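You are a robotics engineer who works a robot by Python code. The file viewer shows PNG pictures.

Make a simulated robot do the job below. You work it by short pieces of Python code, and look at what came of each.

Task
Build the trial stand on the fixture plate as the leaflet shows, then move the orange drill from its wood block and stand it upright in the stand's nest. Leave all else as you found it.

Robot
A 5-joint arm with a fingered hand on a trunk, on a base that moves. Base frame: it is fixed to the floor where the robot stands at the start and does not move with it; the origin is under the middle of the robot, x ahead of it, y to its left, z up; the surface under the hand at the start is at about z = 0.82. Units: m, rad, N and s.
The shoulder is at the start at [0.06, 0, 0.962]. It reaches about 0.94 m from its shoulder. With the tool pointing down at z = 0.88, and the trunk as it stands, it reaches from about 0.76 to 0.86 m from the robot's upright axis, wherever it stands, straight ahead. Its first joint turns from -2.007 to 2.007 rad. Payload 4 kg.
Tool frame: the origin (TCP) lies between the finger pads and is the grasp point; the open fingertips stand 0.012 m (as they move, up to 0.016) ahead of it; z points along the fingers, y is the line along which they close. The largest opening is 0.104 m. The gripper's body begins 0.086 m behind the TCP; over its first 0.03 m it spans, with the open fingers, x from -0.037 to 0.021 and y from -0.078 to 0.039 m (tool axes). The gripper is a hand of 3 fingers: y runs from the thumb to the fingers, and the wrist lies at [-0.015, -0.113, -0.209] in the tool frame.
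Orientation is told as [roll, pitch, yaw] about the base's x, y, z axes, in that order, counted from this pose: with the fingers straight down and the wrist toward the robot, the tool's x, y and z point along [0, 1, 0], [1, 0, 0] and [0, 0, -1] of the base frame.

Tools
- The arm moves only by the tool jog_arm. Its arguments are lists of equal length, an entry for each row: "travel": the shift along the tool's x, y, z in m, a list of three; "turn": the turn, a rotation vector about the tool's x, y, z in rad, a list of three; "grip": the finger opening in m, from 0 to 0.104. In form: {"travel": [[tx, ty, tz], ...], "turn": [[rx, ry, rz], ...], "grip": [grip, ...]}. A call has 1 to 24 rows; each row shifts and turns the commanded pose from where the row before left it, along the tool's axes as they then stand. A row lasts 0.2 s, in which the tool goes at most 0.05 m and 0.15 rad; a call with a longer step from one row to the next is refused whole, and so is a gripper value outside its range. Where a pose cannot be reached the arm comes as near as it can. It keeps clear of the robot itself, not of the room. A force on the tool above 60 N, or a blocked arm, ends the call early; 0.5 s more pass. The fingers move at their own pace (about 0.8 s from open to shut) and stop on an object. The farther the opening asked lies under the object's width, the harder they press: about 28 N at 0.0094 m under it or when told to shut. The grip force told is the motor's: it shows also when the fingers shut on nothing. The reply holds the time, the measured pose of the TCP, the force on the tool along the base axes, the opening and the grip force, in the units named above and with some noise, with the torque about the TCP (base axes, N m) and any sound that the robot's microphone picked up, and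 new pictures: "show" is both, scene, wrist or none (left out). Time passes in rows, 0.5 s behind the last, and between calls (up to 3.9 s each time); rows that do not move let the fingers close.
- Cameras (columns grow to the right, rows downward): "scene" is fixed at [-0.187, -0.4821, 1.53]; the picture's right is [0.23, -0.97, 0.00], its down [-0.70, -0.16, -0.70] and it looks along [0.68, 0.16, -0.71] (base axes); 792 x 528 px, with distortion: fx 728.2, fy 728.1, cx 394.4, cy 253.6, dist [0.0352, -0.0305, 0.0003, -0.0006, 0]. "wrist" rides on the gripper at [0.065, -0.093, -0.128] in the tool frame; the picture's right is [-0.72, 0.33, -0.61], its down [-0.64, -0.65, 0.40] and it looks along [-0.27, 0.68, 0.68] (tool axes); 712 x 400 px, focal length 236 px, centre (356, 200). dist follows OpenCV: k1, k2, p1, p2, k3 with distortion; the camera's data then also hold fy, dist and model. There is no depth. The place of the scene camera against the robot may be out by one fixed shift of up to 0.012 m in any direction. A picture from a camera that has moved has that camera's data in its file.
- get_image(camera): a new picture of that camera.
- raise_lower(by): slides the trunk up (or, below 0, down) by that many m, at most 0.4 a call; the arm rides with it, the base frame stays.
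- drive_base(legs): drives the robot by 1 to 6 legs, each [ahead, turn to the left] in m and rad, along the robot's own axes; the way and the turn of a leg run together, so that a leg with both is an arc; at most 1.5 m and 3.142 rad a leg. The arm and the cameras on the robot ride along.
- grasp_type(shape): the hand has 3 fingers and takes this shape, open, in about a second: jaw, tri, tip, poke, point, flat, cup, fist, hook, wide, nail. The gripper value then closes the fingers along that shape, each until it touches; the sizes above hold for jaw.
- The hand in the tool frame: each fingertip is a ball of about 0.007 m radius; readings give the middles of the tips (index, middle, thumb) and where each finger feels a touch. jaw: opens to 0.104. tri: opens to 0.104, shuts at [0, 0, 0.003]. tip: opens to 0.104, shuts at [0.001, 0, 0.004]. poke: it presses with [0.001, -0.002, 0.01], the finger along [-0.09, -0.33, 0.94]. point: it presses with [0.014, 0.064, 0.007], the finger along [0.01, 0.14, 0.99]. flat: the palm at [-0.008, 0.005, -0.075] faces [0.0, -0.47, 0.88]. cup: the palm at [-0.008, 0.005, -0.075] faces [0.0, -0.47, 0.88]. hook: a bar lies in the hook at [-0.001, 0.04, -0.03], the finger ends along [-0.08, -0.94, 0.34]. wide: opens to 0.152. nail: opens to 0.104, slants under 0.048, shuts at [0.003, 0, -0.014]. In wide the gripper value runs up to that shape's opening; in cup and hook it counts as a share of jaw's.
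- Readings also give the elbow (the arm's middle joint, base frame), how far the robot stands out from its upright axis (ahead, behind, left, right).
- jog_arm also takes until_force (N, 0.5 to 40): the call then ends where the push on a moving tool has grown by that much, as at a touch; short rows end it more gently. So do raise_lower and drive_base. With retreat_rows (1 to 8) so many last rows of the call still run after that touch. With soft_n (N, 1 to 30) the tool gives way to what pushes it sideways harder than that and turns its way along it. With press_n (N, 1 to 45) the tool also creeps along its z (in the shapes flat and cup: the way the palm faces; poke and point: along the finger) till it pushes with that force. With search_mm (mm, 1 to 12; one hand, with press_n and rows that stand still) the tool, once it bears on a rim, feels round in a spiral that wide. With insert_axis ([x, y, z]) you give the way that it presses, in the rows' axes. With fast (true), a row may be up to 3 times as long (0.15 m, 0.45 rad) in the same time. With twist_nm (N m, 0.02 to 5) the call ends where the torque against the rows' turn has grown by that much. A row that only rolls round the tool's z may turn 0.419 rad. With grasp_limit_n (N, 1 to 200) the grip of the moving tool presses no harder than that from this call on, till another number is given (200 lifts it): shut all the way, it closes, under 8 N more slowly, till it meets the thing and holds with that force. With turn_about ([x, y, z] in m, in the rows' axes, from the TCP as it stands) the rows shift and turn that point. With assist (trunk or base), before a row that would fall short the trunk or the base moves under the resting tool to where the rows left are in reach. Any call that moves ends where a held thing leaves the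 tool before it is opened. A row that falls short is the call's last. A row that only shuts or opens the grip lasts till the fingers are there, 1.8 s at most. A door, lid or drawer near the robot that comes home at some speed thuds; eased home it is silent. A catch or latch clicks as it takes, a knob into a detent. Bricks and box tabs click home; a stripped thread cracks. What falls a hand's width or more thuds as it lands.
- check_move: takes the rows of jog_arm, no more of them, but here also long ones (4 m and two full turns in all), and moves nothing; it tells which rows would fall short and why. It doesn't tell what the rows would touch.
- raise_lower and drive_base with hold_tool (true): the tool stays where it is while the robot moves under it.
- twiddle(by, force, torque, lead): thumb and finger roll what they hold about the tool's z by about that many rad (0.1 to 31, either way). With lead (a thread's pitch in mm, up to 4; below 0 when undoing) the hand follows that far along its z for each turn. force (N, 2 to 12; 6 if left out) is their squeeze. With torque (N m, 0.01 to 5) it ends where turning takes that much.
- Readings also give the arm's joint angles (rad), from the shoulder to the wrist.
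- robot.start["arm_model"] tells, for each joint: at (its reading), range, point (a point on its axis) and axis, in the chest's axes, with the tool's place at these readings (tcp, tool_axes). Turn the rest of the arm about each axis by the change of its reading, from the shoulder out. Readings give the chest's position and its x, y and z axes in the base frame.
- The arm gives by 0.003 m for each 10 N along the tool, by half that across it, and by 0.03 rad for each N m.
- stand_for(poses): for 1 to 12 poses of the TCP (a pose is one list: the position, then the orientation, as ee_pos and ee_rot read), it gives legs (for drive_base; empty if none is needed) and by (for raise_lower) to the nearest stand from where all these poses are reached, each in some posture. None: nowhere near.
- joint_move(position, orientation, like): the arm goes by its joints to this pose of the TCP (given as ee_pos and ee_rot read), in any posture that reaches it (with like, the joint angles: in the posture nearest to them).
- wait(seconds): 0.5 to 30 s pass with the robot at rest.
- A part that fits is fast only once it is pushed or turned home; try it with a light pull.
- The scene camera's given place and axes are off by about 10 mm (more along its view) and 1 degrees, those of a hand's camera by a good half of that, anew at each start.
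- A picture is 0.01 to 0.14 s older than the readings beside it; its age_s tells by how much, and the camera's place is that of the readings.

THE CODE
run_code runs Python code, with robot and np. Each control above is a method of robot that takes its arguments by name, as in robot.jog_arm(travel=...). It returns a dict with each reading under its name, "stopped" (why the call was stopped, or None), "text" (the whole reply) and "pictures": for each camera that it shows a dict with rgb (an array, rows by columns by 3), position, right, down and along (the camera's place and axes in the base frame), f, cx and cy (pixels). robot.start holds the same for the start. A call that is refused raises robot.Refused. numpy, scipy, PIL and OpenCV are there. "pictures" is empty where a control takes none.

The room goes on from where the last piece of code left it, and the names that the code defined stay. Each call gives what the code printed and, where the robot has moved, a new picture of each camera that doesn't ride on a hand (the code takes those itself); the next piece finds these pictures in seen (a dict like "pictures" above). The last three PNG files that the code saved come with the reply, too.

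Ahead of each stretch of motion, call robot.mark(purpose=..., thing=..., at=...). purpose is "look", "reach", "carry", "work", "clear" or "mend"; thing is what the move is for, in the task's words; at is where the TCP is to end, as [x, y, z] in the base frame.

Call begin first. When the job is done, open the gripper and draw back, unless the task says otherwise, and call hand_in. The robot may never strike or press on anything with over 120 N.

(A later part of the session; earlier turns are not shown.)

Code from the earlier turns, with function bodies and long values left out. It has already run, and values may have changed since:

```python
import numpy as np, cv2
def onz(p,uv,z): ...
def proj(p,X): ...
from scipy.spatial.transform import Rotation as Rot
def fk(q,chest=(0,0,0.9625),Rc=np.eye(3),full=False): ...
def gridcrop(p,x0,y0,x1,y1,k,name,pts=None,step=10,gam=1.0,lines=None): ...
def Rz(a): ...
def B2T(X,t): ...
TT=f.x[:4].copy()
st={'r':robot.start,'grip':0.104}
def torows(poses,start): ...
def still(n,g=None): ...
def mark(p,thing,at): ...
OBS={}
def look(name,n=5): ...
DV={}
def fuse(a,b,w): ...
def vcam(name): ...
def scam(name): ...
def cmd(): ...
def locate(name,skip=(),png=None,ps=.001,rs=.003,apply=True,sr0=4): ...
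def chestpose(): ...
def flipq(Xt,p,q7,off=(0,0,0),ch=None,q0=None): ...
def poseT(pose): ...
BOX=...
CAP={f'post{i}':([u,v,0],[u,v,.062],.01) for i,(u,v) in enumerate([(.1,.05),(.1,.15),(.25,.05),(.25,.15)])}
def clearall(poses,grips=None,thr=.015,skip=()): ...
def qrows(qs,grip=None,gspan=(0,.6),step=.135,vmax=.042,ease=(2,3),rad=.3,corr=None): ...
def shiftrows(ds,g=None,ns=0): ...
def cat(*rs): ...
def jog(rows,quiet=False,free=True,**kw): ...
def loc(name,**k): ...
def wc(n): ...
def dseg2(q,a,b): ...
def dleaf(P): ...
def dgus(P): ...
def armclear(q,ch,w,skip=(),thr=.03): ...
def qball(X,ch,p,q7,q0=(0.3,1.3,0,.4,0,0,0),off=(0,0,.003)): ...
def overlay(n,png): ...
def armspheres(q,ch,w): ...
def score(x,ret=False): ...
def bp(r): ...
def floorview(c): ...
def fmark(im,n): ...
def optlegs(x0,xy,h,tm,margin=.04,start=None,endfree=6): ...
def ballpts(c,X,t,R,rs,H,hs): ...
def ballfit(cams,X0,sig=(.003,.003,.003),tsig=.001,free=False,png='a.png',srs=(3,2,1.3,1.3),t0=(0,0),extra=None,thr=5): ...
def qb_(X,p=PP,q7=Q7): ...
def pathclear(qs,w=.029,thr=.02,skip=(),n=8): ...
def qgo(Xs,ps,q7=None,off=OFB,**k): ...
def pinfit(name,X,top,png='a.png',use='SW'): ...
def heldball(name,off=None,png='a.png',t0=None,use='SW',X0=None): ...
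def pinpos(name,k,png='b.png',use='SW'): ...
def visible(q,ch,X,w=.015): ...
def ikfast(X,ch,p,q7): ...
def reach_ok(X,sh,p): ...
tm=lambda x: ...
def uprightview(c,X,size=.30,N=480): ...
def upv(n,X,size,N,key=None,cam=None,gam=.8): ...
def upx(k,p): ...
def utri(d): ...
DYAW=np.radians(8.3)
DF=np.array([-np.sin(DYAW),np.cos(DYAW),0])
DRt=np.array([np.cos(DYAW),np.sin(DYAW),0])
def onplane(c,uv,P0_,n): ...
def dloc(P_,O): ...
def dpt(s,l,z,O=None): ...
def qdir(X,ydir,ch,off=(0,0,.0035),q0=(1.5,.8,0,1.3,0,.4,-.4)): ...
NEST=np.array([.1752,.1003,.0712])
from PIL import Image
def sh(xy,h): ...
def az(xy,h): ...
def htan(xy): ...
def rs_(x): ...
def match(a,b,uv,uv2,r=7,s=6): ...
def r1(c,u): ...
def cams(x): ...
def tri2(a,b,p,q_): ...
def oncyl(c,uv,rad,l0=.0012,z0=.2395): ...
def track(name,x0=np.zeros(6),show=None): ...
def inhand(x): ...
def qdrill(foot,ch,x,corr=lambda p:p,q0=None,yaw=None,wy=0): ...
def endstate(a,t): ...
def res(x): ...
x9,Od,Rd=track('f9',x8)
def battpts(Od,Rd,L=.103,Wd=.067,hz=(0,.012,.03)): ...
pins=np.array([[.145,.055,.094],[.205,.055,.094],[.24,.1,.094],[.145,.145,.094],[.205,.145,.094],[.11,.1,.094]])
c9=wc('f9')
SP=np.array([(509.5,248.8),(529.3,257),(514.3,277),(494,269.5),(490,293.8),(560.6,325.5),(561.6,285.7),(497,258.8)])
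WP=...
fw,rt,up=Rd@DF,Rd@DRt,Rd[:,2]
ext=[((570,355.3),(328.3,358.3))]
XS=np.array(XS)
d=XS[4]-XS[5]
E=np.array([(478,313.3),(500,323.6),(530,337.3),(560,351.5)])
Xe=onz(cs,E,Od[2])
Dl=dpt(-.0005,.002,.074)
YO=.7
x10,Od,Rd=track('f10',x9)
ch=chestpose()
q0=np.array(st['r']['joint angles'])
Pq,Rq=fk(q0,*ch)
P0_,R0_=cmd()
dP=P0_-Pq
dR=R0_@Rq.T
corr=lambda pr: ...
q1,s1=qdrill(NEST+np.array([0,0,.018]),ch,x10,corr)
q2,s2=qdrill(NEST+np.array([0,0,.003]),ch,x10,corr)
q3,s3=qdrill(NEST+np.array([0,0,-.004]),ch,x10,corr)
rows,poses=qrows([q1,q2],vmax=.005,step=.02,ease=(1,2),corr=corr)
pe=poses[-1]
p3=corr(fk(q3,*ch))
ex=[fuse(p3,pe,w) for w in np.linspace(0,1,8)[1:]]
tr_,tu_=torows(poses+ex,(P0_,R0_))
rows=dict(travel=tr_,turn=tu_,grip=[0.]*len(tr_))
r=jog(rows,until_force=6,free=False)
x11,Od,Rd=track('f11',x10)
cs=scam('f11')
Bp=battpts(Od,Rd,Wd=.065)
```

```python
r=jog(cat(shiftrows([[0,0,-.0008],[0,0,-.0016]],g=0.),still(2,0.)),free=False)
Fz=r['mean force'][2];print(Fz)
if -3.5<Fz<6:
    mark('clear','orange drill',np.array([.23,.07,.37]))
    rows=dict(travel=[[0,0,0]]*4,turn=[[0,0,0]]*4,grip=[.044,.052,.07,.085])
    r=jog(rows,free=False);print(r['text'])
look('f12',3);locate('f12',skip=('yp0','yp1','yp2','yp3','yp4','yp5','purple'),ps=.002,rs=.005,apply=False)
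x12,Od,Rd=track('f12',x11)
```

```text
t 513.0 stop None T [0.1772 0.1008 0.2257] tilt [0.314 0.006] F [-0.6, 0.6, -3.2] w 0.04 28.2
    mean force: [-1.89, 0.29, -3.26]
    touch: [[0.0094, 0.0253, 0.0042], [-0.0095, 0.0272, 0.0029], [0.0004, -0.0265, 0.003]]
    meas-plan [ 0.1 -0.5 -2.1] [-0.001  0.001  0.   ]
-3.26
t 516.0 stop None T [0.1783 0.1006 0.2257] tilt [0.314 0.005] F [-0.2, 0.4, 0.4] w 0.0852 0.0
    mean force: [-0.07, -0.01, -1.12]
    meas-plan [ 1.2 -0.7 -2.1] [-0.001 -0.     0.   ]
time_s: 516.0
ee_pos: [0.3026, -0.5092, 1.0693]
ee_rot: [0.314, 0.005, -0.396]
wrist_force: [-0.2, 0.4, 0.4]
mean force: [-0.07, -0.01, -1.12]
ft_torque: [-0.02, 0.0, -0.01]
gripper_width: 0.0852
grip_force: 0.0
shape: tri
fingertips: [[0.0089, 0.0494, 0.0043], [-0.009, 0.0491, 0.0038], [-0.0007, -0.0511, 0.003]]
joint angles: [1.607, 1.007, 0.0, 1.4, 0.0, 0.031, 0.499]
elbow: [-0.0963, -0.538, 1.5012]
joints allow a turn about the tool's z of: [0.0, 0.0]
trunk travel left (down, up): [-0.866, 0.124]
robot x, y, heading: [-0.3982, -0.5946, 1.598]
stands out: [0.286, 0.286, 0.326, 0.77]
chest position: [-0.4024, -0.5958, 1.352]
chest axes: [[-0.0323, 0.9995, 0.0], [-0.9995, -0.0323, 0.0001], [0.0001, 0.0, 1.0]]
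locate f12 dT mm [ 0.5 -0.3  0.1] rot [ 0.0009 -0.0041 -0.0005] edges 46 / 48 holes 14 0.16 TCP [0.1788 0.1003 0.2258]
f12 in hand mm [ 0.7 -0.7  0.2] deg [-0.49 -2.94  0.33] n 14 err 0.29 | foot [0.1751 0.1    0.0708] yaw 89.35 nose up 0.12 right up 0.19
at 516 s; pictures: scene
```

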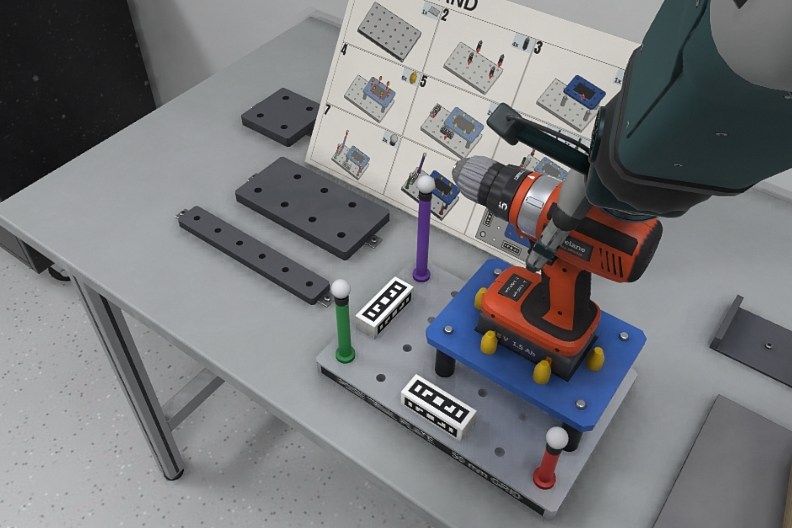

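```python
Rz_=Rz(np.radians(90)-DYAW)
for k in('dbody','dgrip','dsel','dsw'):
    v=list(CAP[k]);print(k,v)
    v[0]=Od+Rz_@(np.array(v[0])-Dl);v[1]=Od+Rz_@(np.array(v[1])-Dl);CAP[k]=tuple(v)
BOX['batt']=([.12,.063,.07],[.23,.137,.125])
st['cmd']=(vcam('f12')[1][0],cmd()[1])
ch=chestpose();q0=np.array(st['r']['joint angles']);Pq,Rq=fk(q0,*ch);P0_,R0_=cmd();dP=P0_-Pq;dR=R0_@Rq.T;corr=lambda pr:(pr[0]+dP,dR@pr[1])
X,Rm=poseT((Pq,Rq));yd=Rm[:,1];zt=Rm[:,2];print(X,Rm)
qa,e=qdir(X-zt*.04,yd,ch,off=(0,0,0),q0=q0);qb,e=qdir(X-zt*.085,yd,ch,off=(0,0,0),q0=q0)
p=37+np.degrees(np.pi-q0[1]-q0[3]-q0[5]);qc,e=flipq(np.array([.31,.04,.39]),p,q0[6],q0=qb);print(qa,qb,qc,e)
rows,poses=qrows([qa,qb,qc],grip=.095,gspan=(0,.2),vmax=.035,rad=.12,corr=corr)
print(len(poses),clearall(poses,rows['grip'],thr=.015),pathclear([q0,qa,qb,qc],w=.085,thr=.015))
```

```text
dbody [array([0.5045, 0.0319, 0.2395]), array([0.4836, 0.1754, 0.2395]), 0.029]
dgrip [array([0.4988, 0.0715, 0.2   ]), array([0.4998, 0.0645, 0.13  ]), 0.02]
dsel [array([0.4979, 0.0774, 0.27  ]), array([0.4979, 0.0774, 0.274 ]), 0.003]
dsw [array([0.4714, 0.0786, 0.2086]), array([0.5229, 0.0861, 0.2086]), 0.0045]
[0.178  0.1003 0.2254] [[-0.9509  0.0006 -0.3095]
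 [ 0.0023  1.     -0.0049]
 [ 0.3095 -0.0054 -0.9509]]
[1.6227 0.919  0.     1.4408 0.     0.0836 0.4783] [1.6406 0.8273 0.     1.4692 0.     0.1527 0.4549] [1.7711 0.4549 0.     1.8581 0.     0.125  0.499 ] 8.108136048322638e-12
9 {'t-dbody': (11.2, 0)} {'t-dbody': (9.8, np.float64(0.43)), 't-dsw': (15.0, np.float64(0.0))}
at 516 s; pictures: none, as the robot has not moved
```

```python
mark('clear','orange drill',B2T(poses[-1][0],TT))
r=jog(rows);print(r['text'])
o=look('g0',6);DV['g0']=np.zeros(6)
Image.fromarray(np.asarray(o['S']['rgb']).astype(np.uint8)).resize((1584,1056),Image.LANCZOS).save('s.png')
Image.fromarray(np.asarray(o['W']['rgb']).astype(np.uint8)).resize((1424,800),Image.LANCZOS).save('w.png')
```

```text
t 518.3 stop None T [0.3099 0.041  0.3885] tilt [0.313 0.007] F [-0.2, -0.3, 0.6] w 0.0963 0.0
    meas-plan [-1.   1.2 -2.2] [-0.002  0.003 -0.   ]
time_s: 518.3
ee_pos: [0.1967, -0.6067, 1.2323]
ee_rot: [0.311, 0.007, -0.56]
wrist_force: [-0.2, -0.3, 0.6]
ft_torque: [-0.03, -0.02, -0.02]
gripper_width: 0.0963
grip_force: 0.0
shape: tri
fingertips: [[0.0087, 0.0546, 0.004], [-0.0087, 0.0544, 0.0043], [0.0002, -0.0555, 0.0023]]
joint angles: [1.772, 0.463, 0.0, 1.852, 0.0, 0.126, 0.499]
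elbow: [-0.2231, -0.5687, 1.6414]
joints allow a turn about the tool's z of: [0.0, 0.0]
trunk travel left (down, up): [-0.866, 0.124]
robot x, y, heading: [-0.3982, -0.5946, 1.598]
stands out: [0.286, 0.286, 0.326, 0.661]
chest position: [-0.4022, -0.5958, 1.352]
chest axes: [[-0.0323, 0.9995, 0.0], [-0.9995, -0.0323, 0.0002], [0.0002, 0.0, 1.0]]
at 518 s; pictures: scene, s.png, w.png
```

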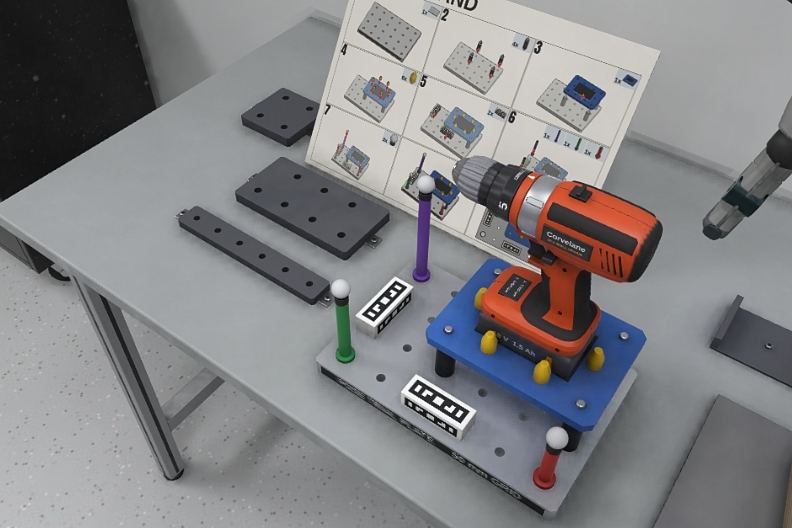

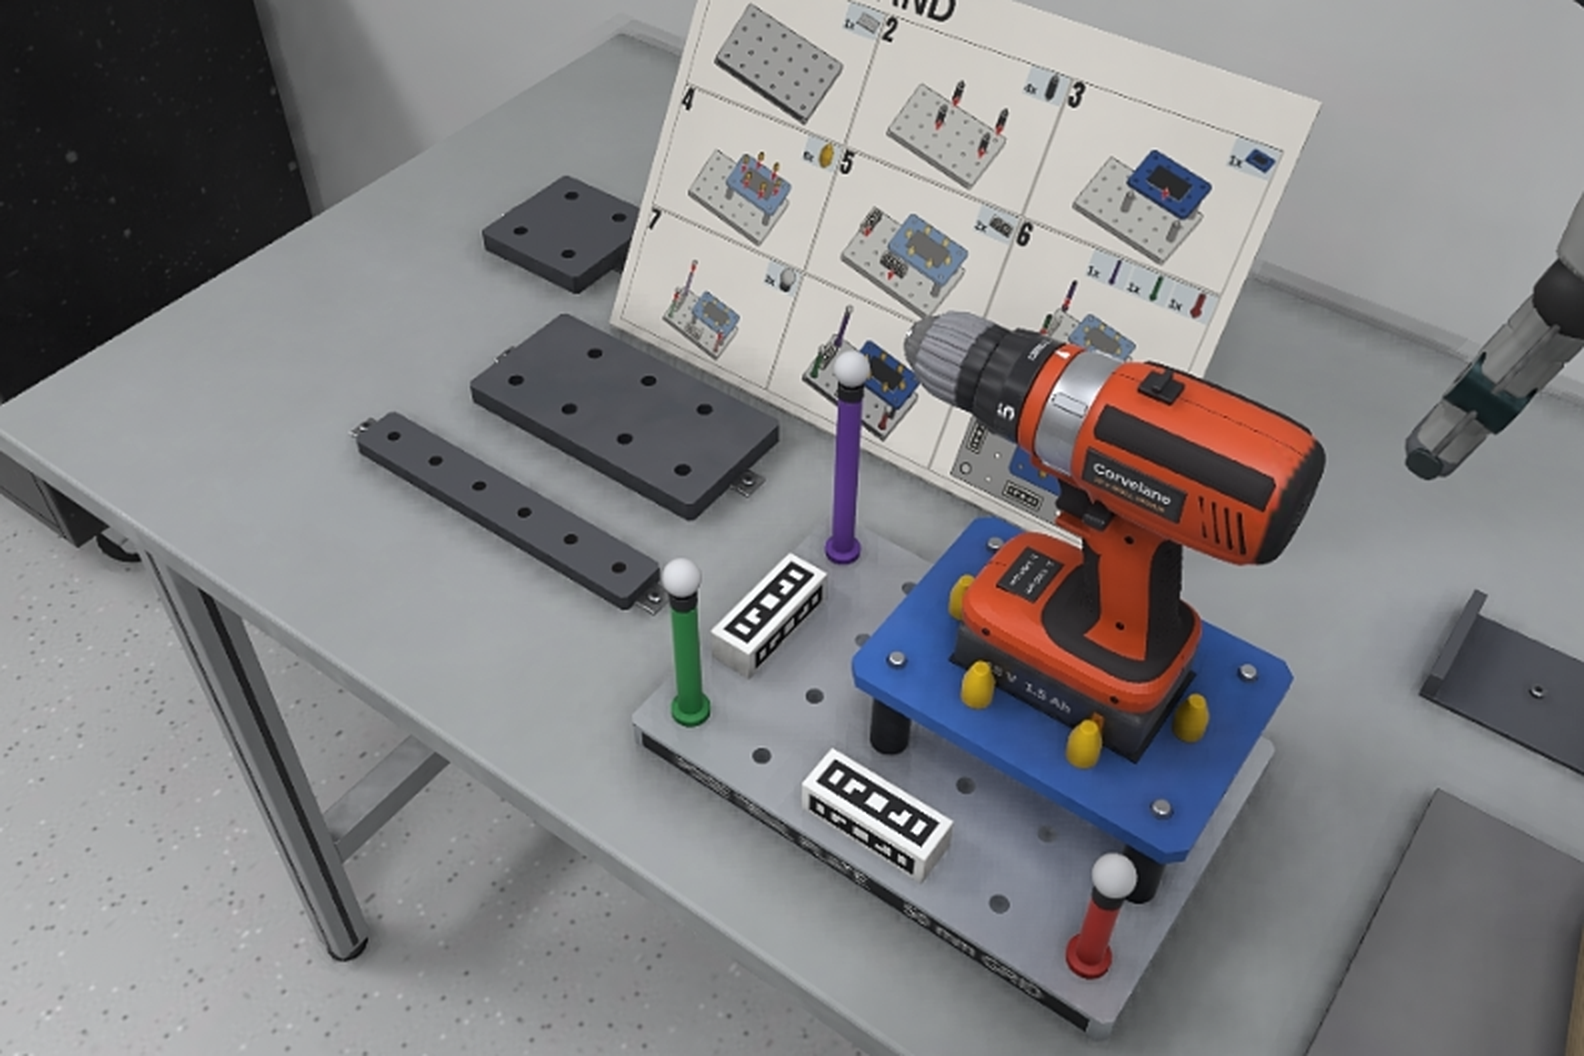

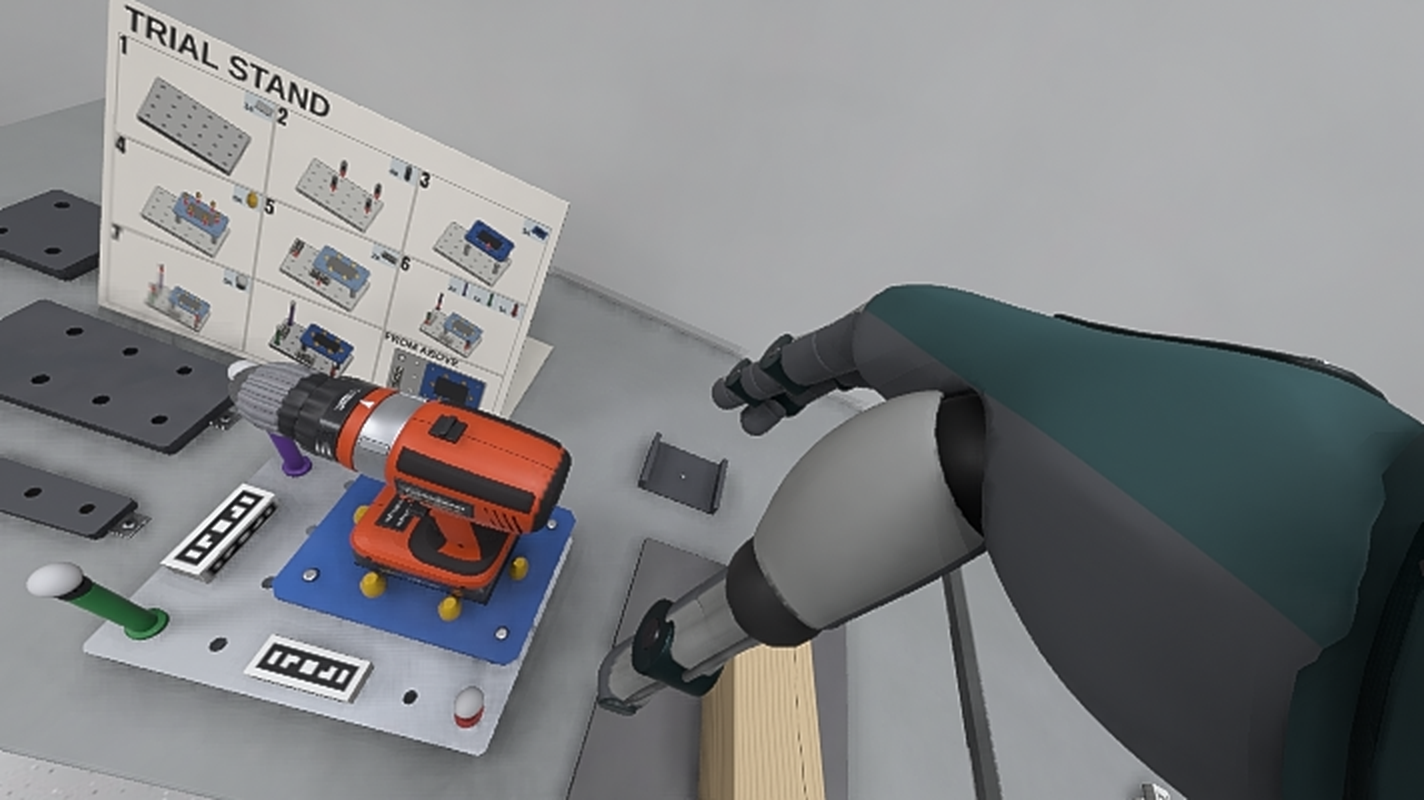

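```python
a_,b_=OBS['f0b']['S'],OBS['g0']['S']
for nm,u in dict(purpleball=(426,184),greenball=(341,289),redball=(557,437),markerB=(385,305),markerA=(438,405),post1=(448,329),post2=(581,403),post3=(624,336),pin1=(489,345),pin2=(542,374),pin3=(596,362),leaflet=(500,95),rack=(325,205)).items():
    m,sc=match(a_,b_,u,u,r=7,s=4);print(nm,(m-u).round(2),round(sc,2))
for nm,u in dict(label=(510,286),screw=(559,312),vents=(610,265)).items():
    m,sc=match(OBS['f12']['S'],b_,u,u,r=7,s=4);print('drill since release',nm,(m-u).round(2),round(sc,2))
```

```text
purpleball [0. 0.] 0.99
greenball [-0.25  0.  ] 0.99
redball [-4. -1.] 0.85
markerB [0. 0.] 1.0
markerA [0. 0.] 1.0
post1 [0. 0.] 0.99
post2 [0. 0.] 0.98
post3 [0. 0.] 0.98
pin1 [-1.75  2.25] 0.92
pin2 [-1.5  1. ] 0.95
pin3 [1.   2.25] 0.81
leaflet [0. 0.] 0.98
rack [ 0.25 -0.25] 0.93
drill since release label [0. 0.] 1.0
drill since release screw [0. 0.] 0.99
drill since release vents [0. 0.] 0.98
at 518 s; pictures: none, as the robot has not moved
```

```python
Image.fromarray(np.hstack([gridcrop(p,460,310,630,500,4,None,step=20,gam=.8,pts=np.r_[proj(cs,pins[:3]),[[557,437.5]]]) for p in(a_,b_)])).save('a.png')
for nm,u in dict(redball=(557,438),redfoot=(545,478)).items():
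    m,sc=match(a_,b_,u,u,r=15,s=4);print(nm,(m-u).round(2),round(sc,2))
```

```text
redball [-0.25  0.  ] 0.98
redfoot [0.25 0.  ] 0.97
at 518 s; pictures: a.png
```

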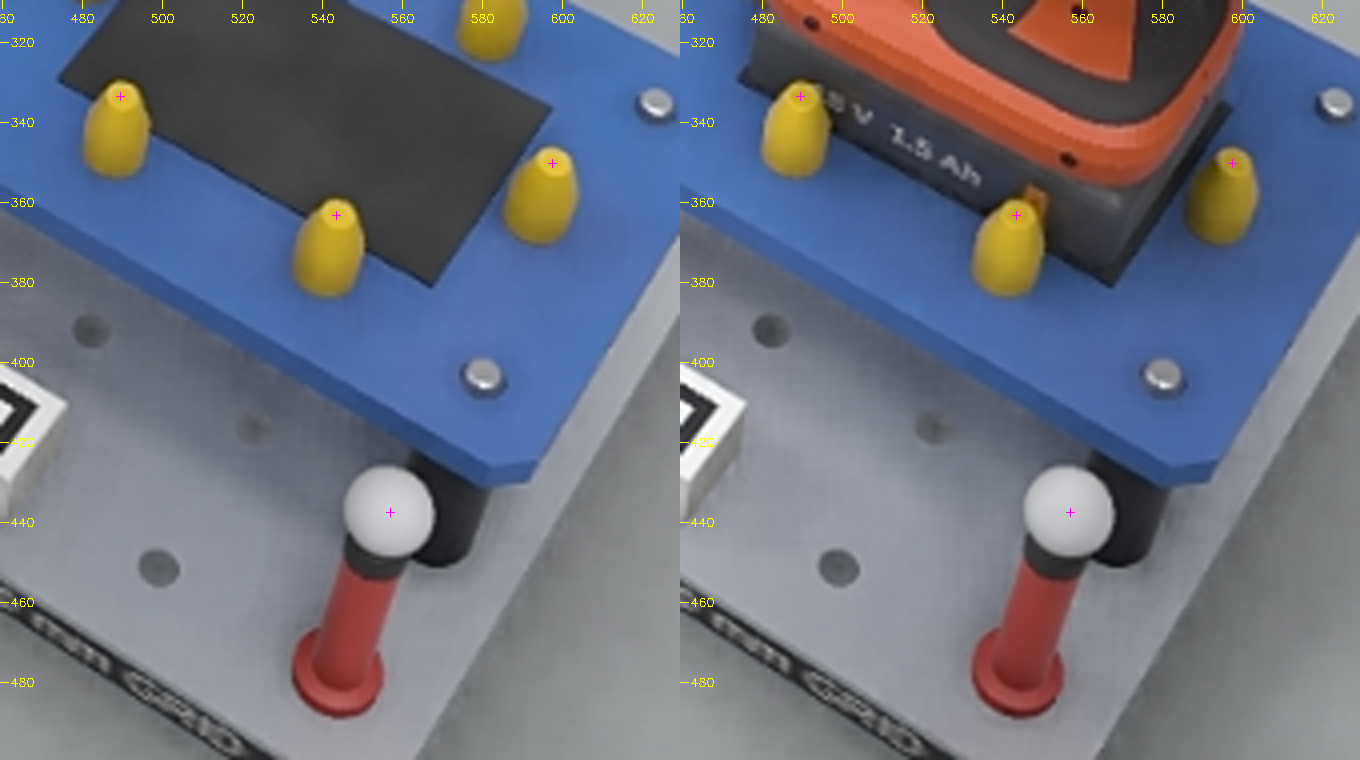

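Request:
hand_in()

```text
Handed in.
```

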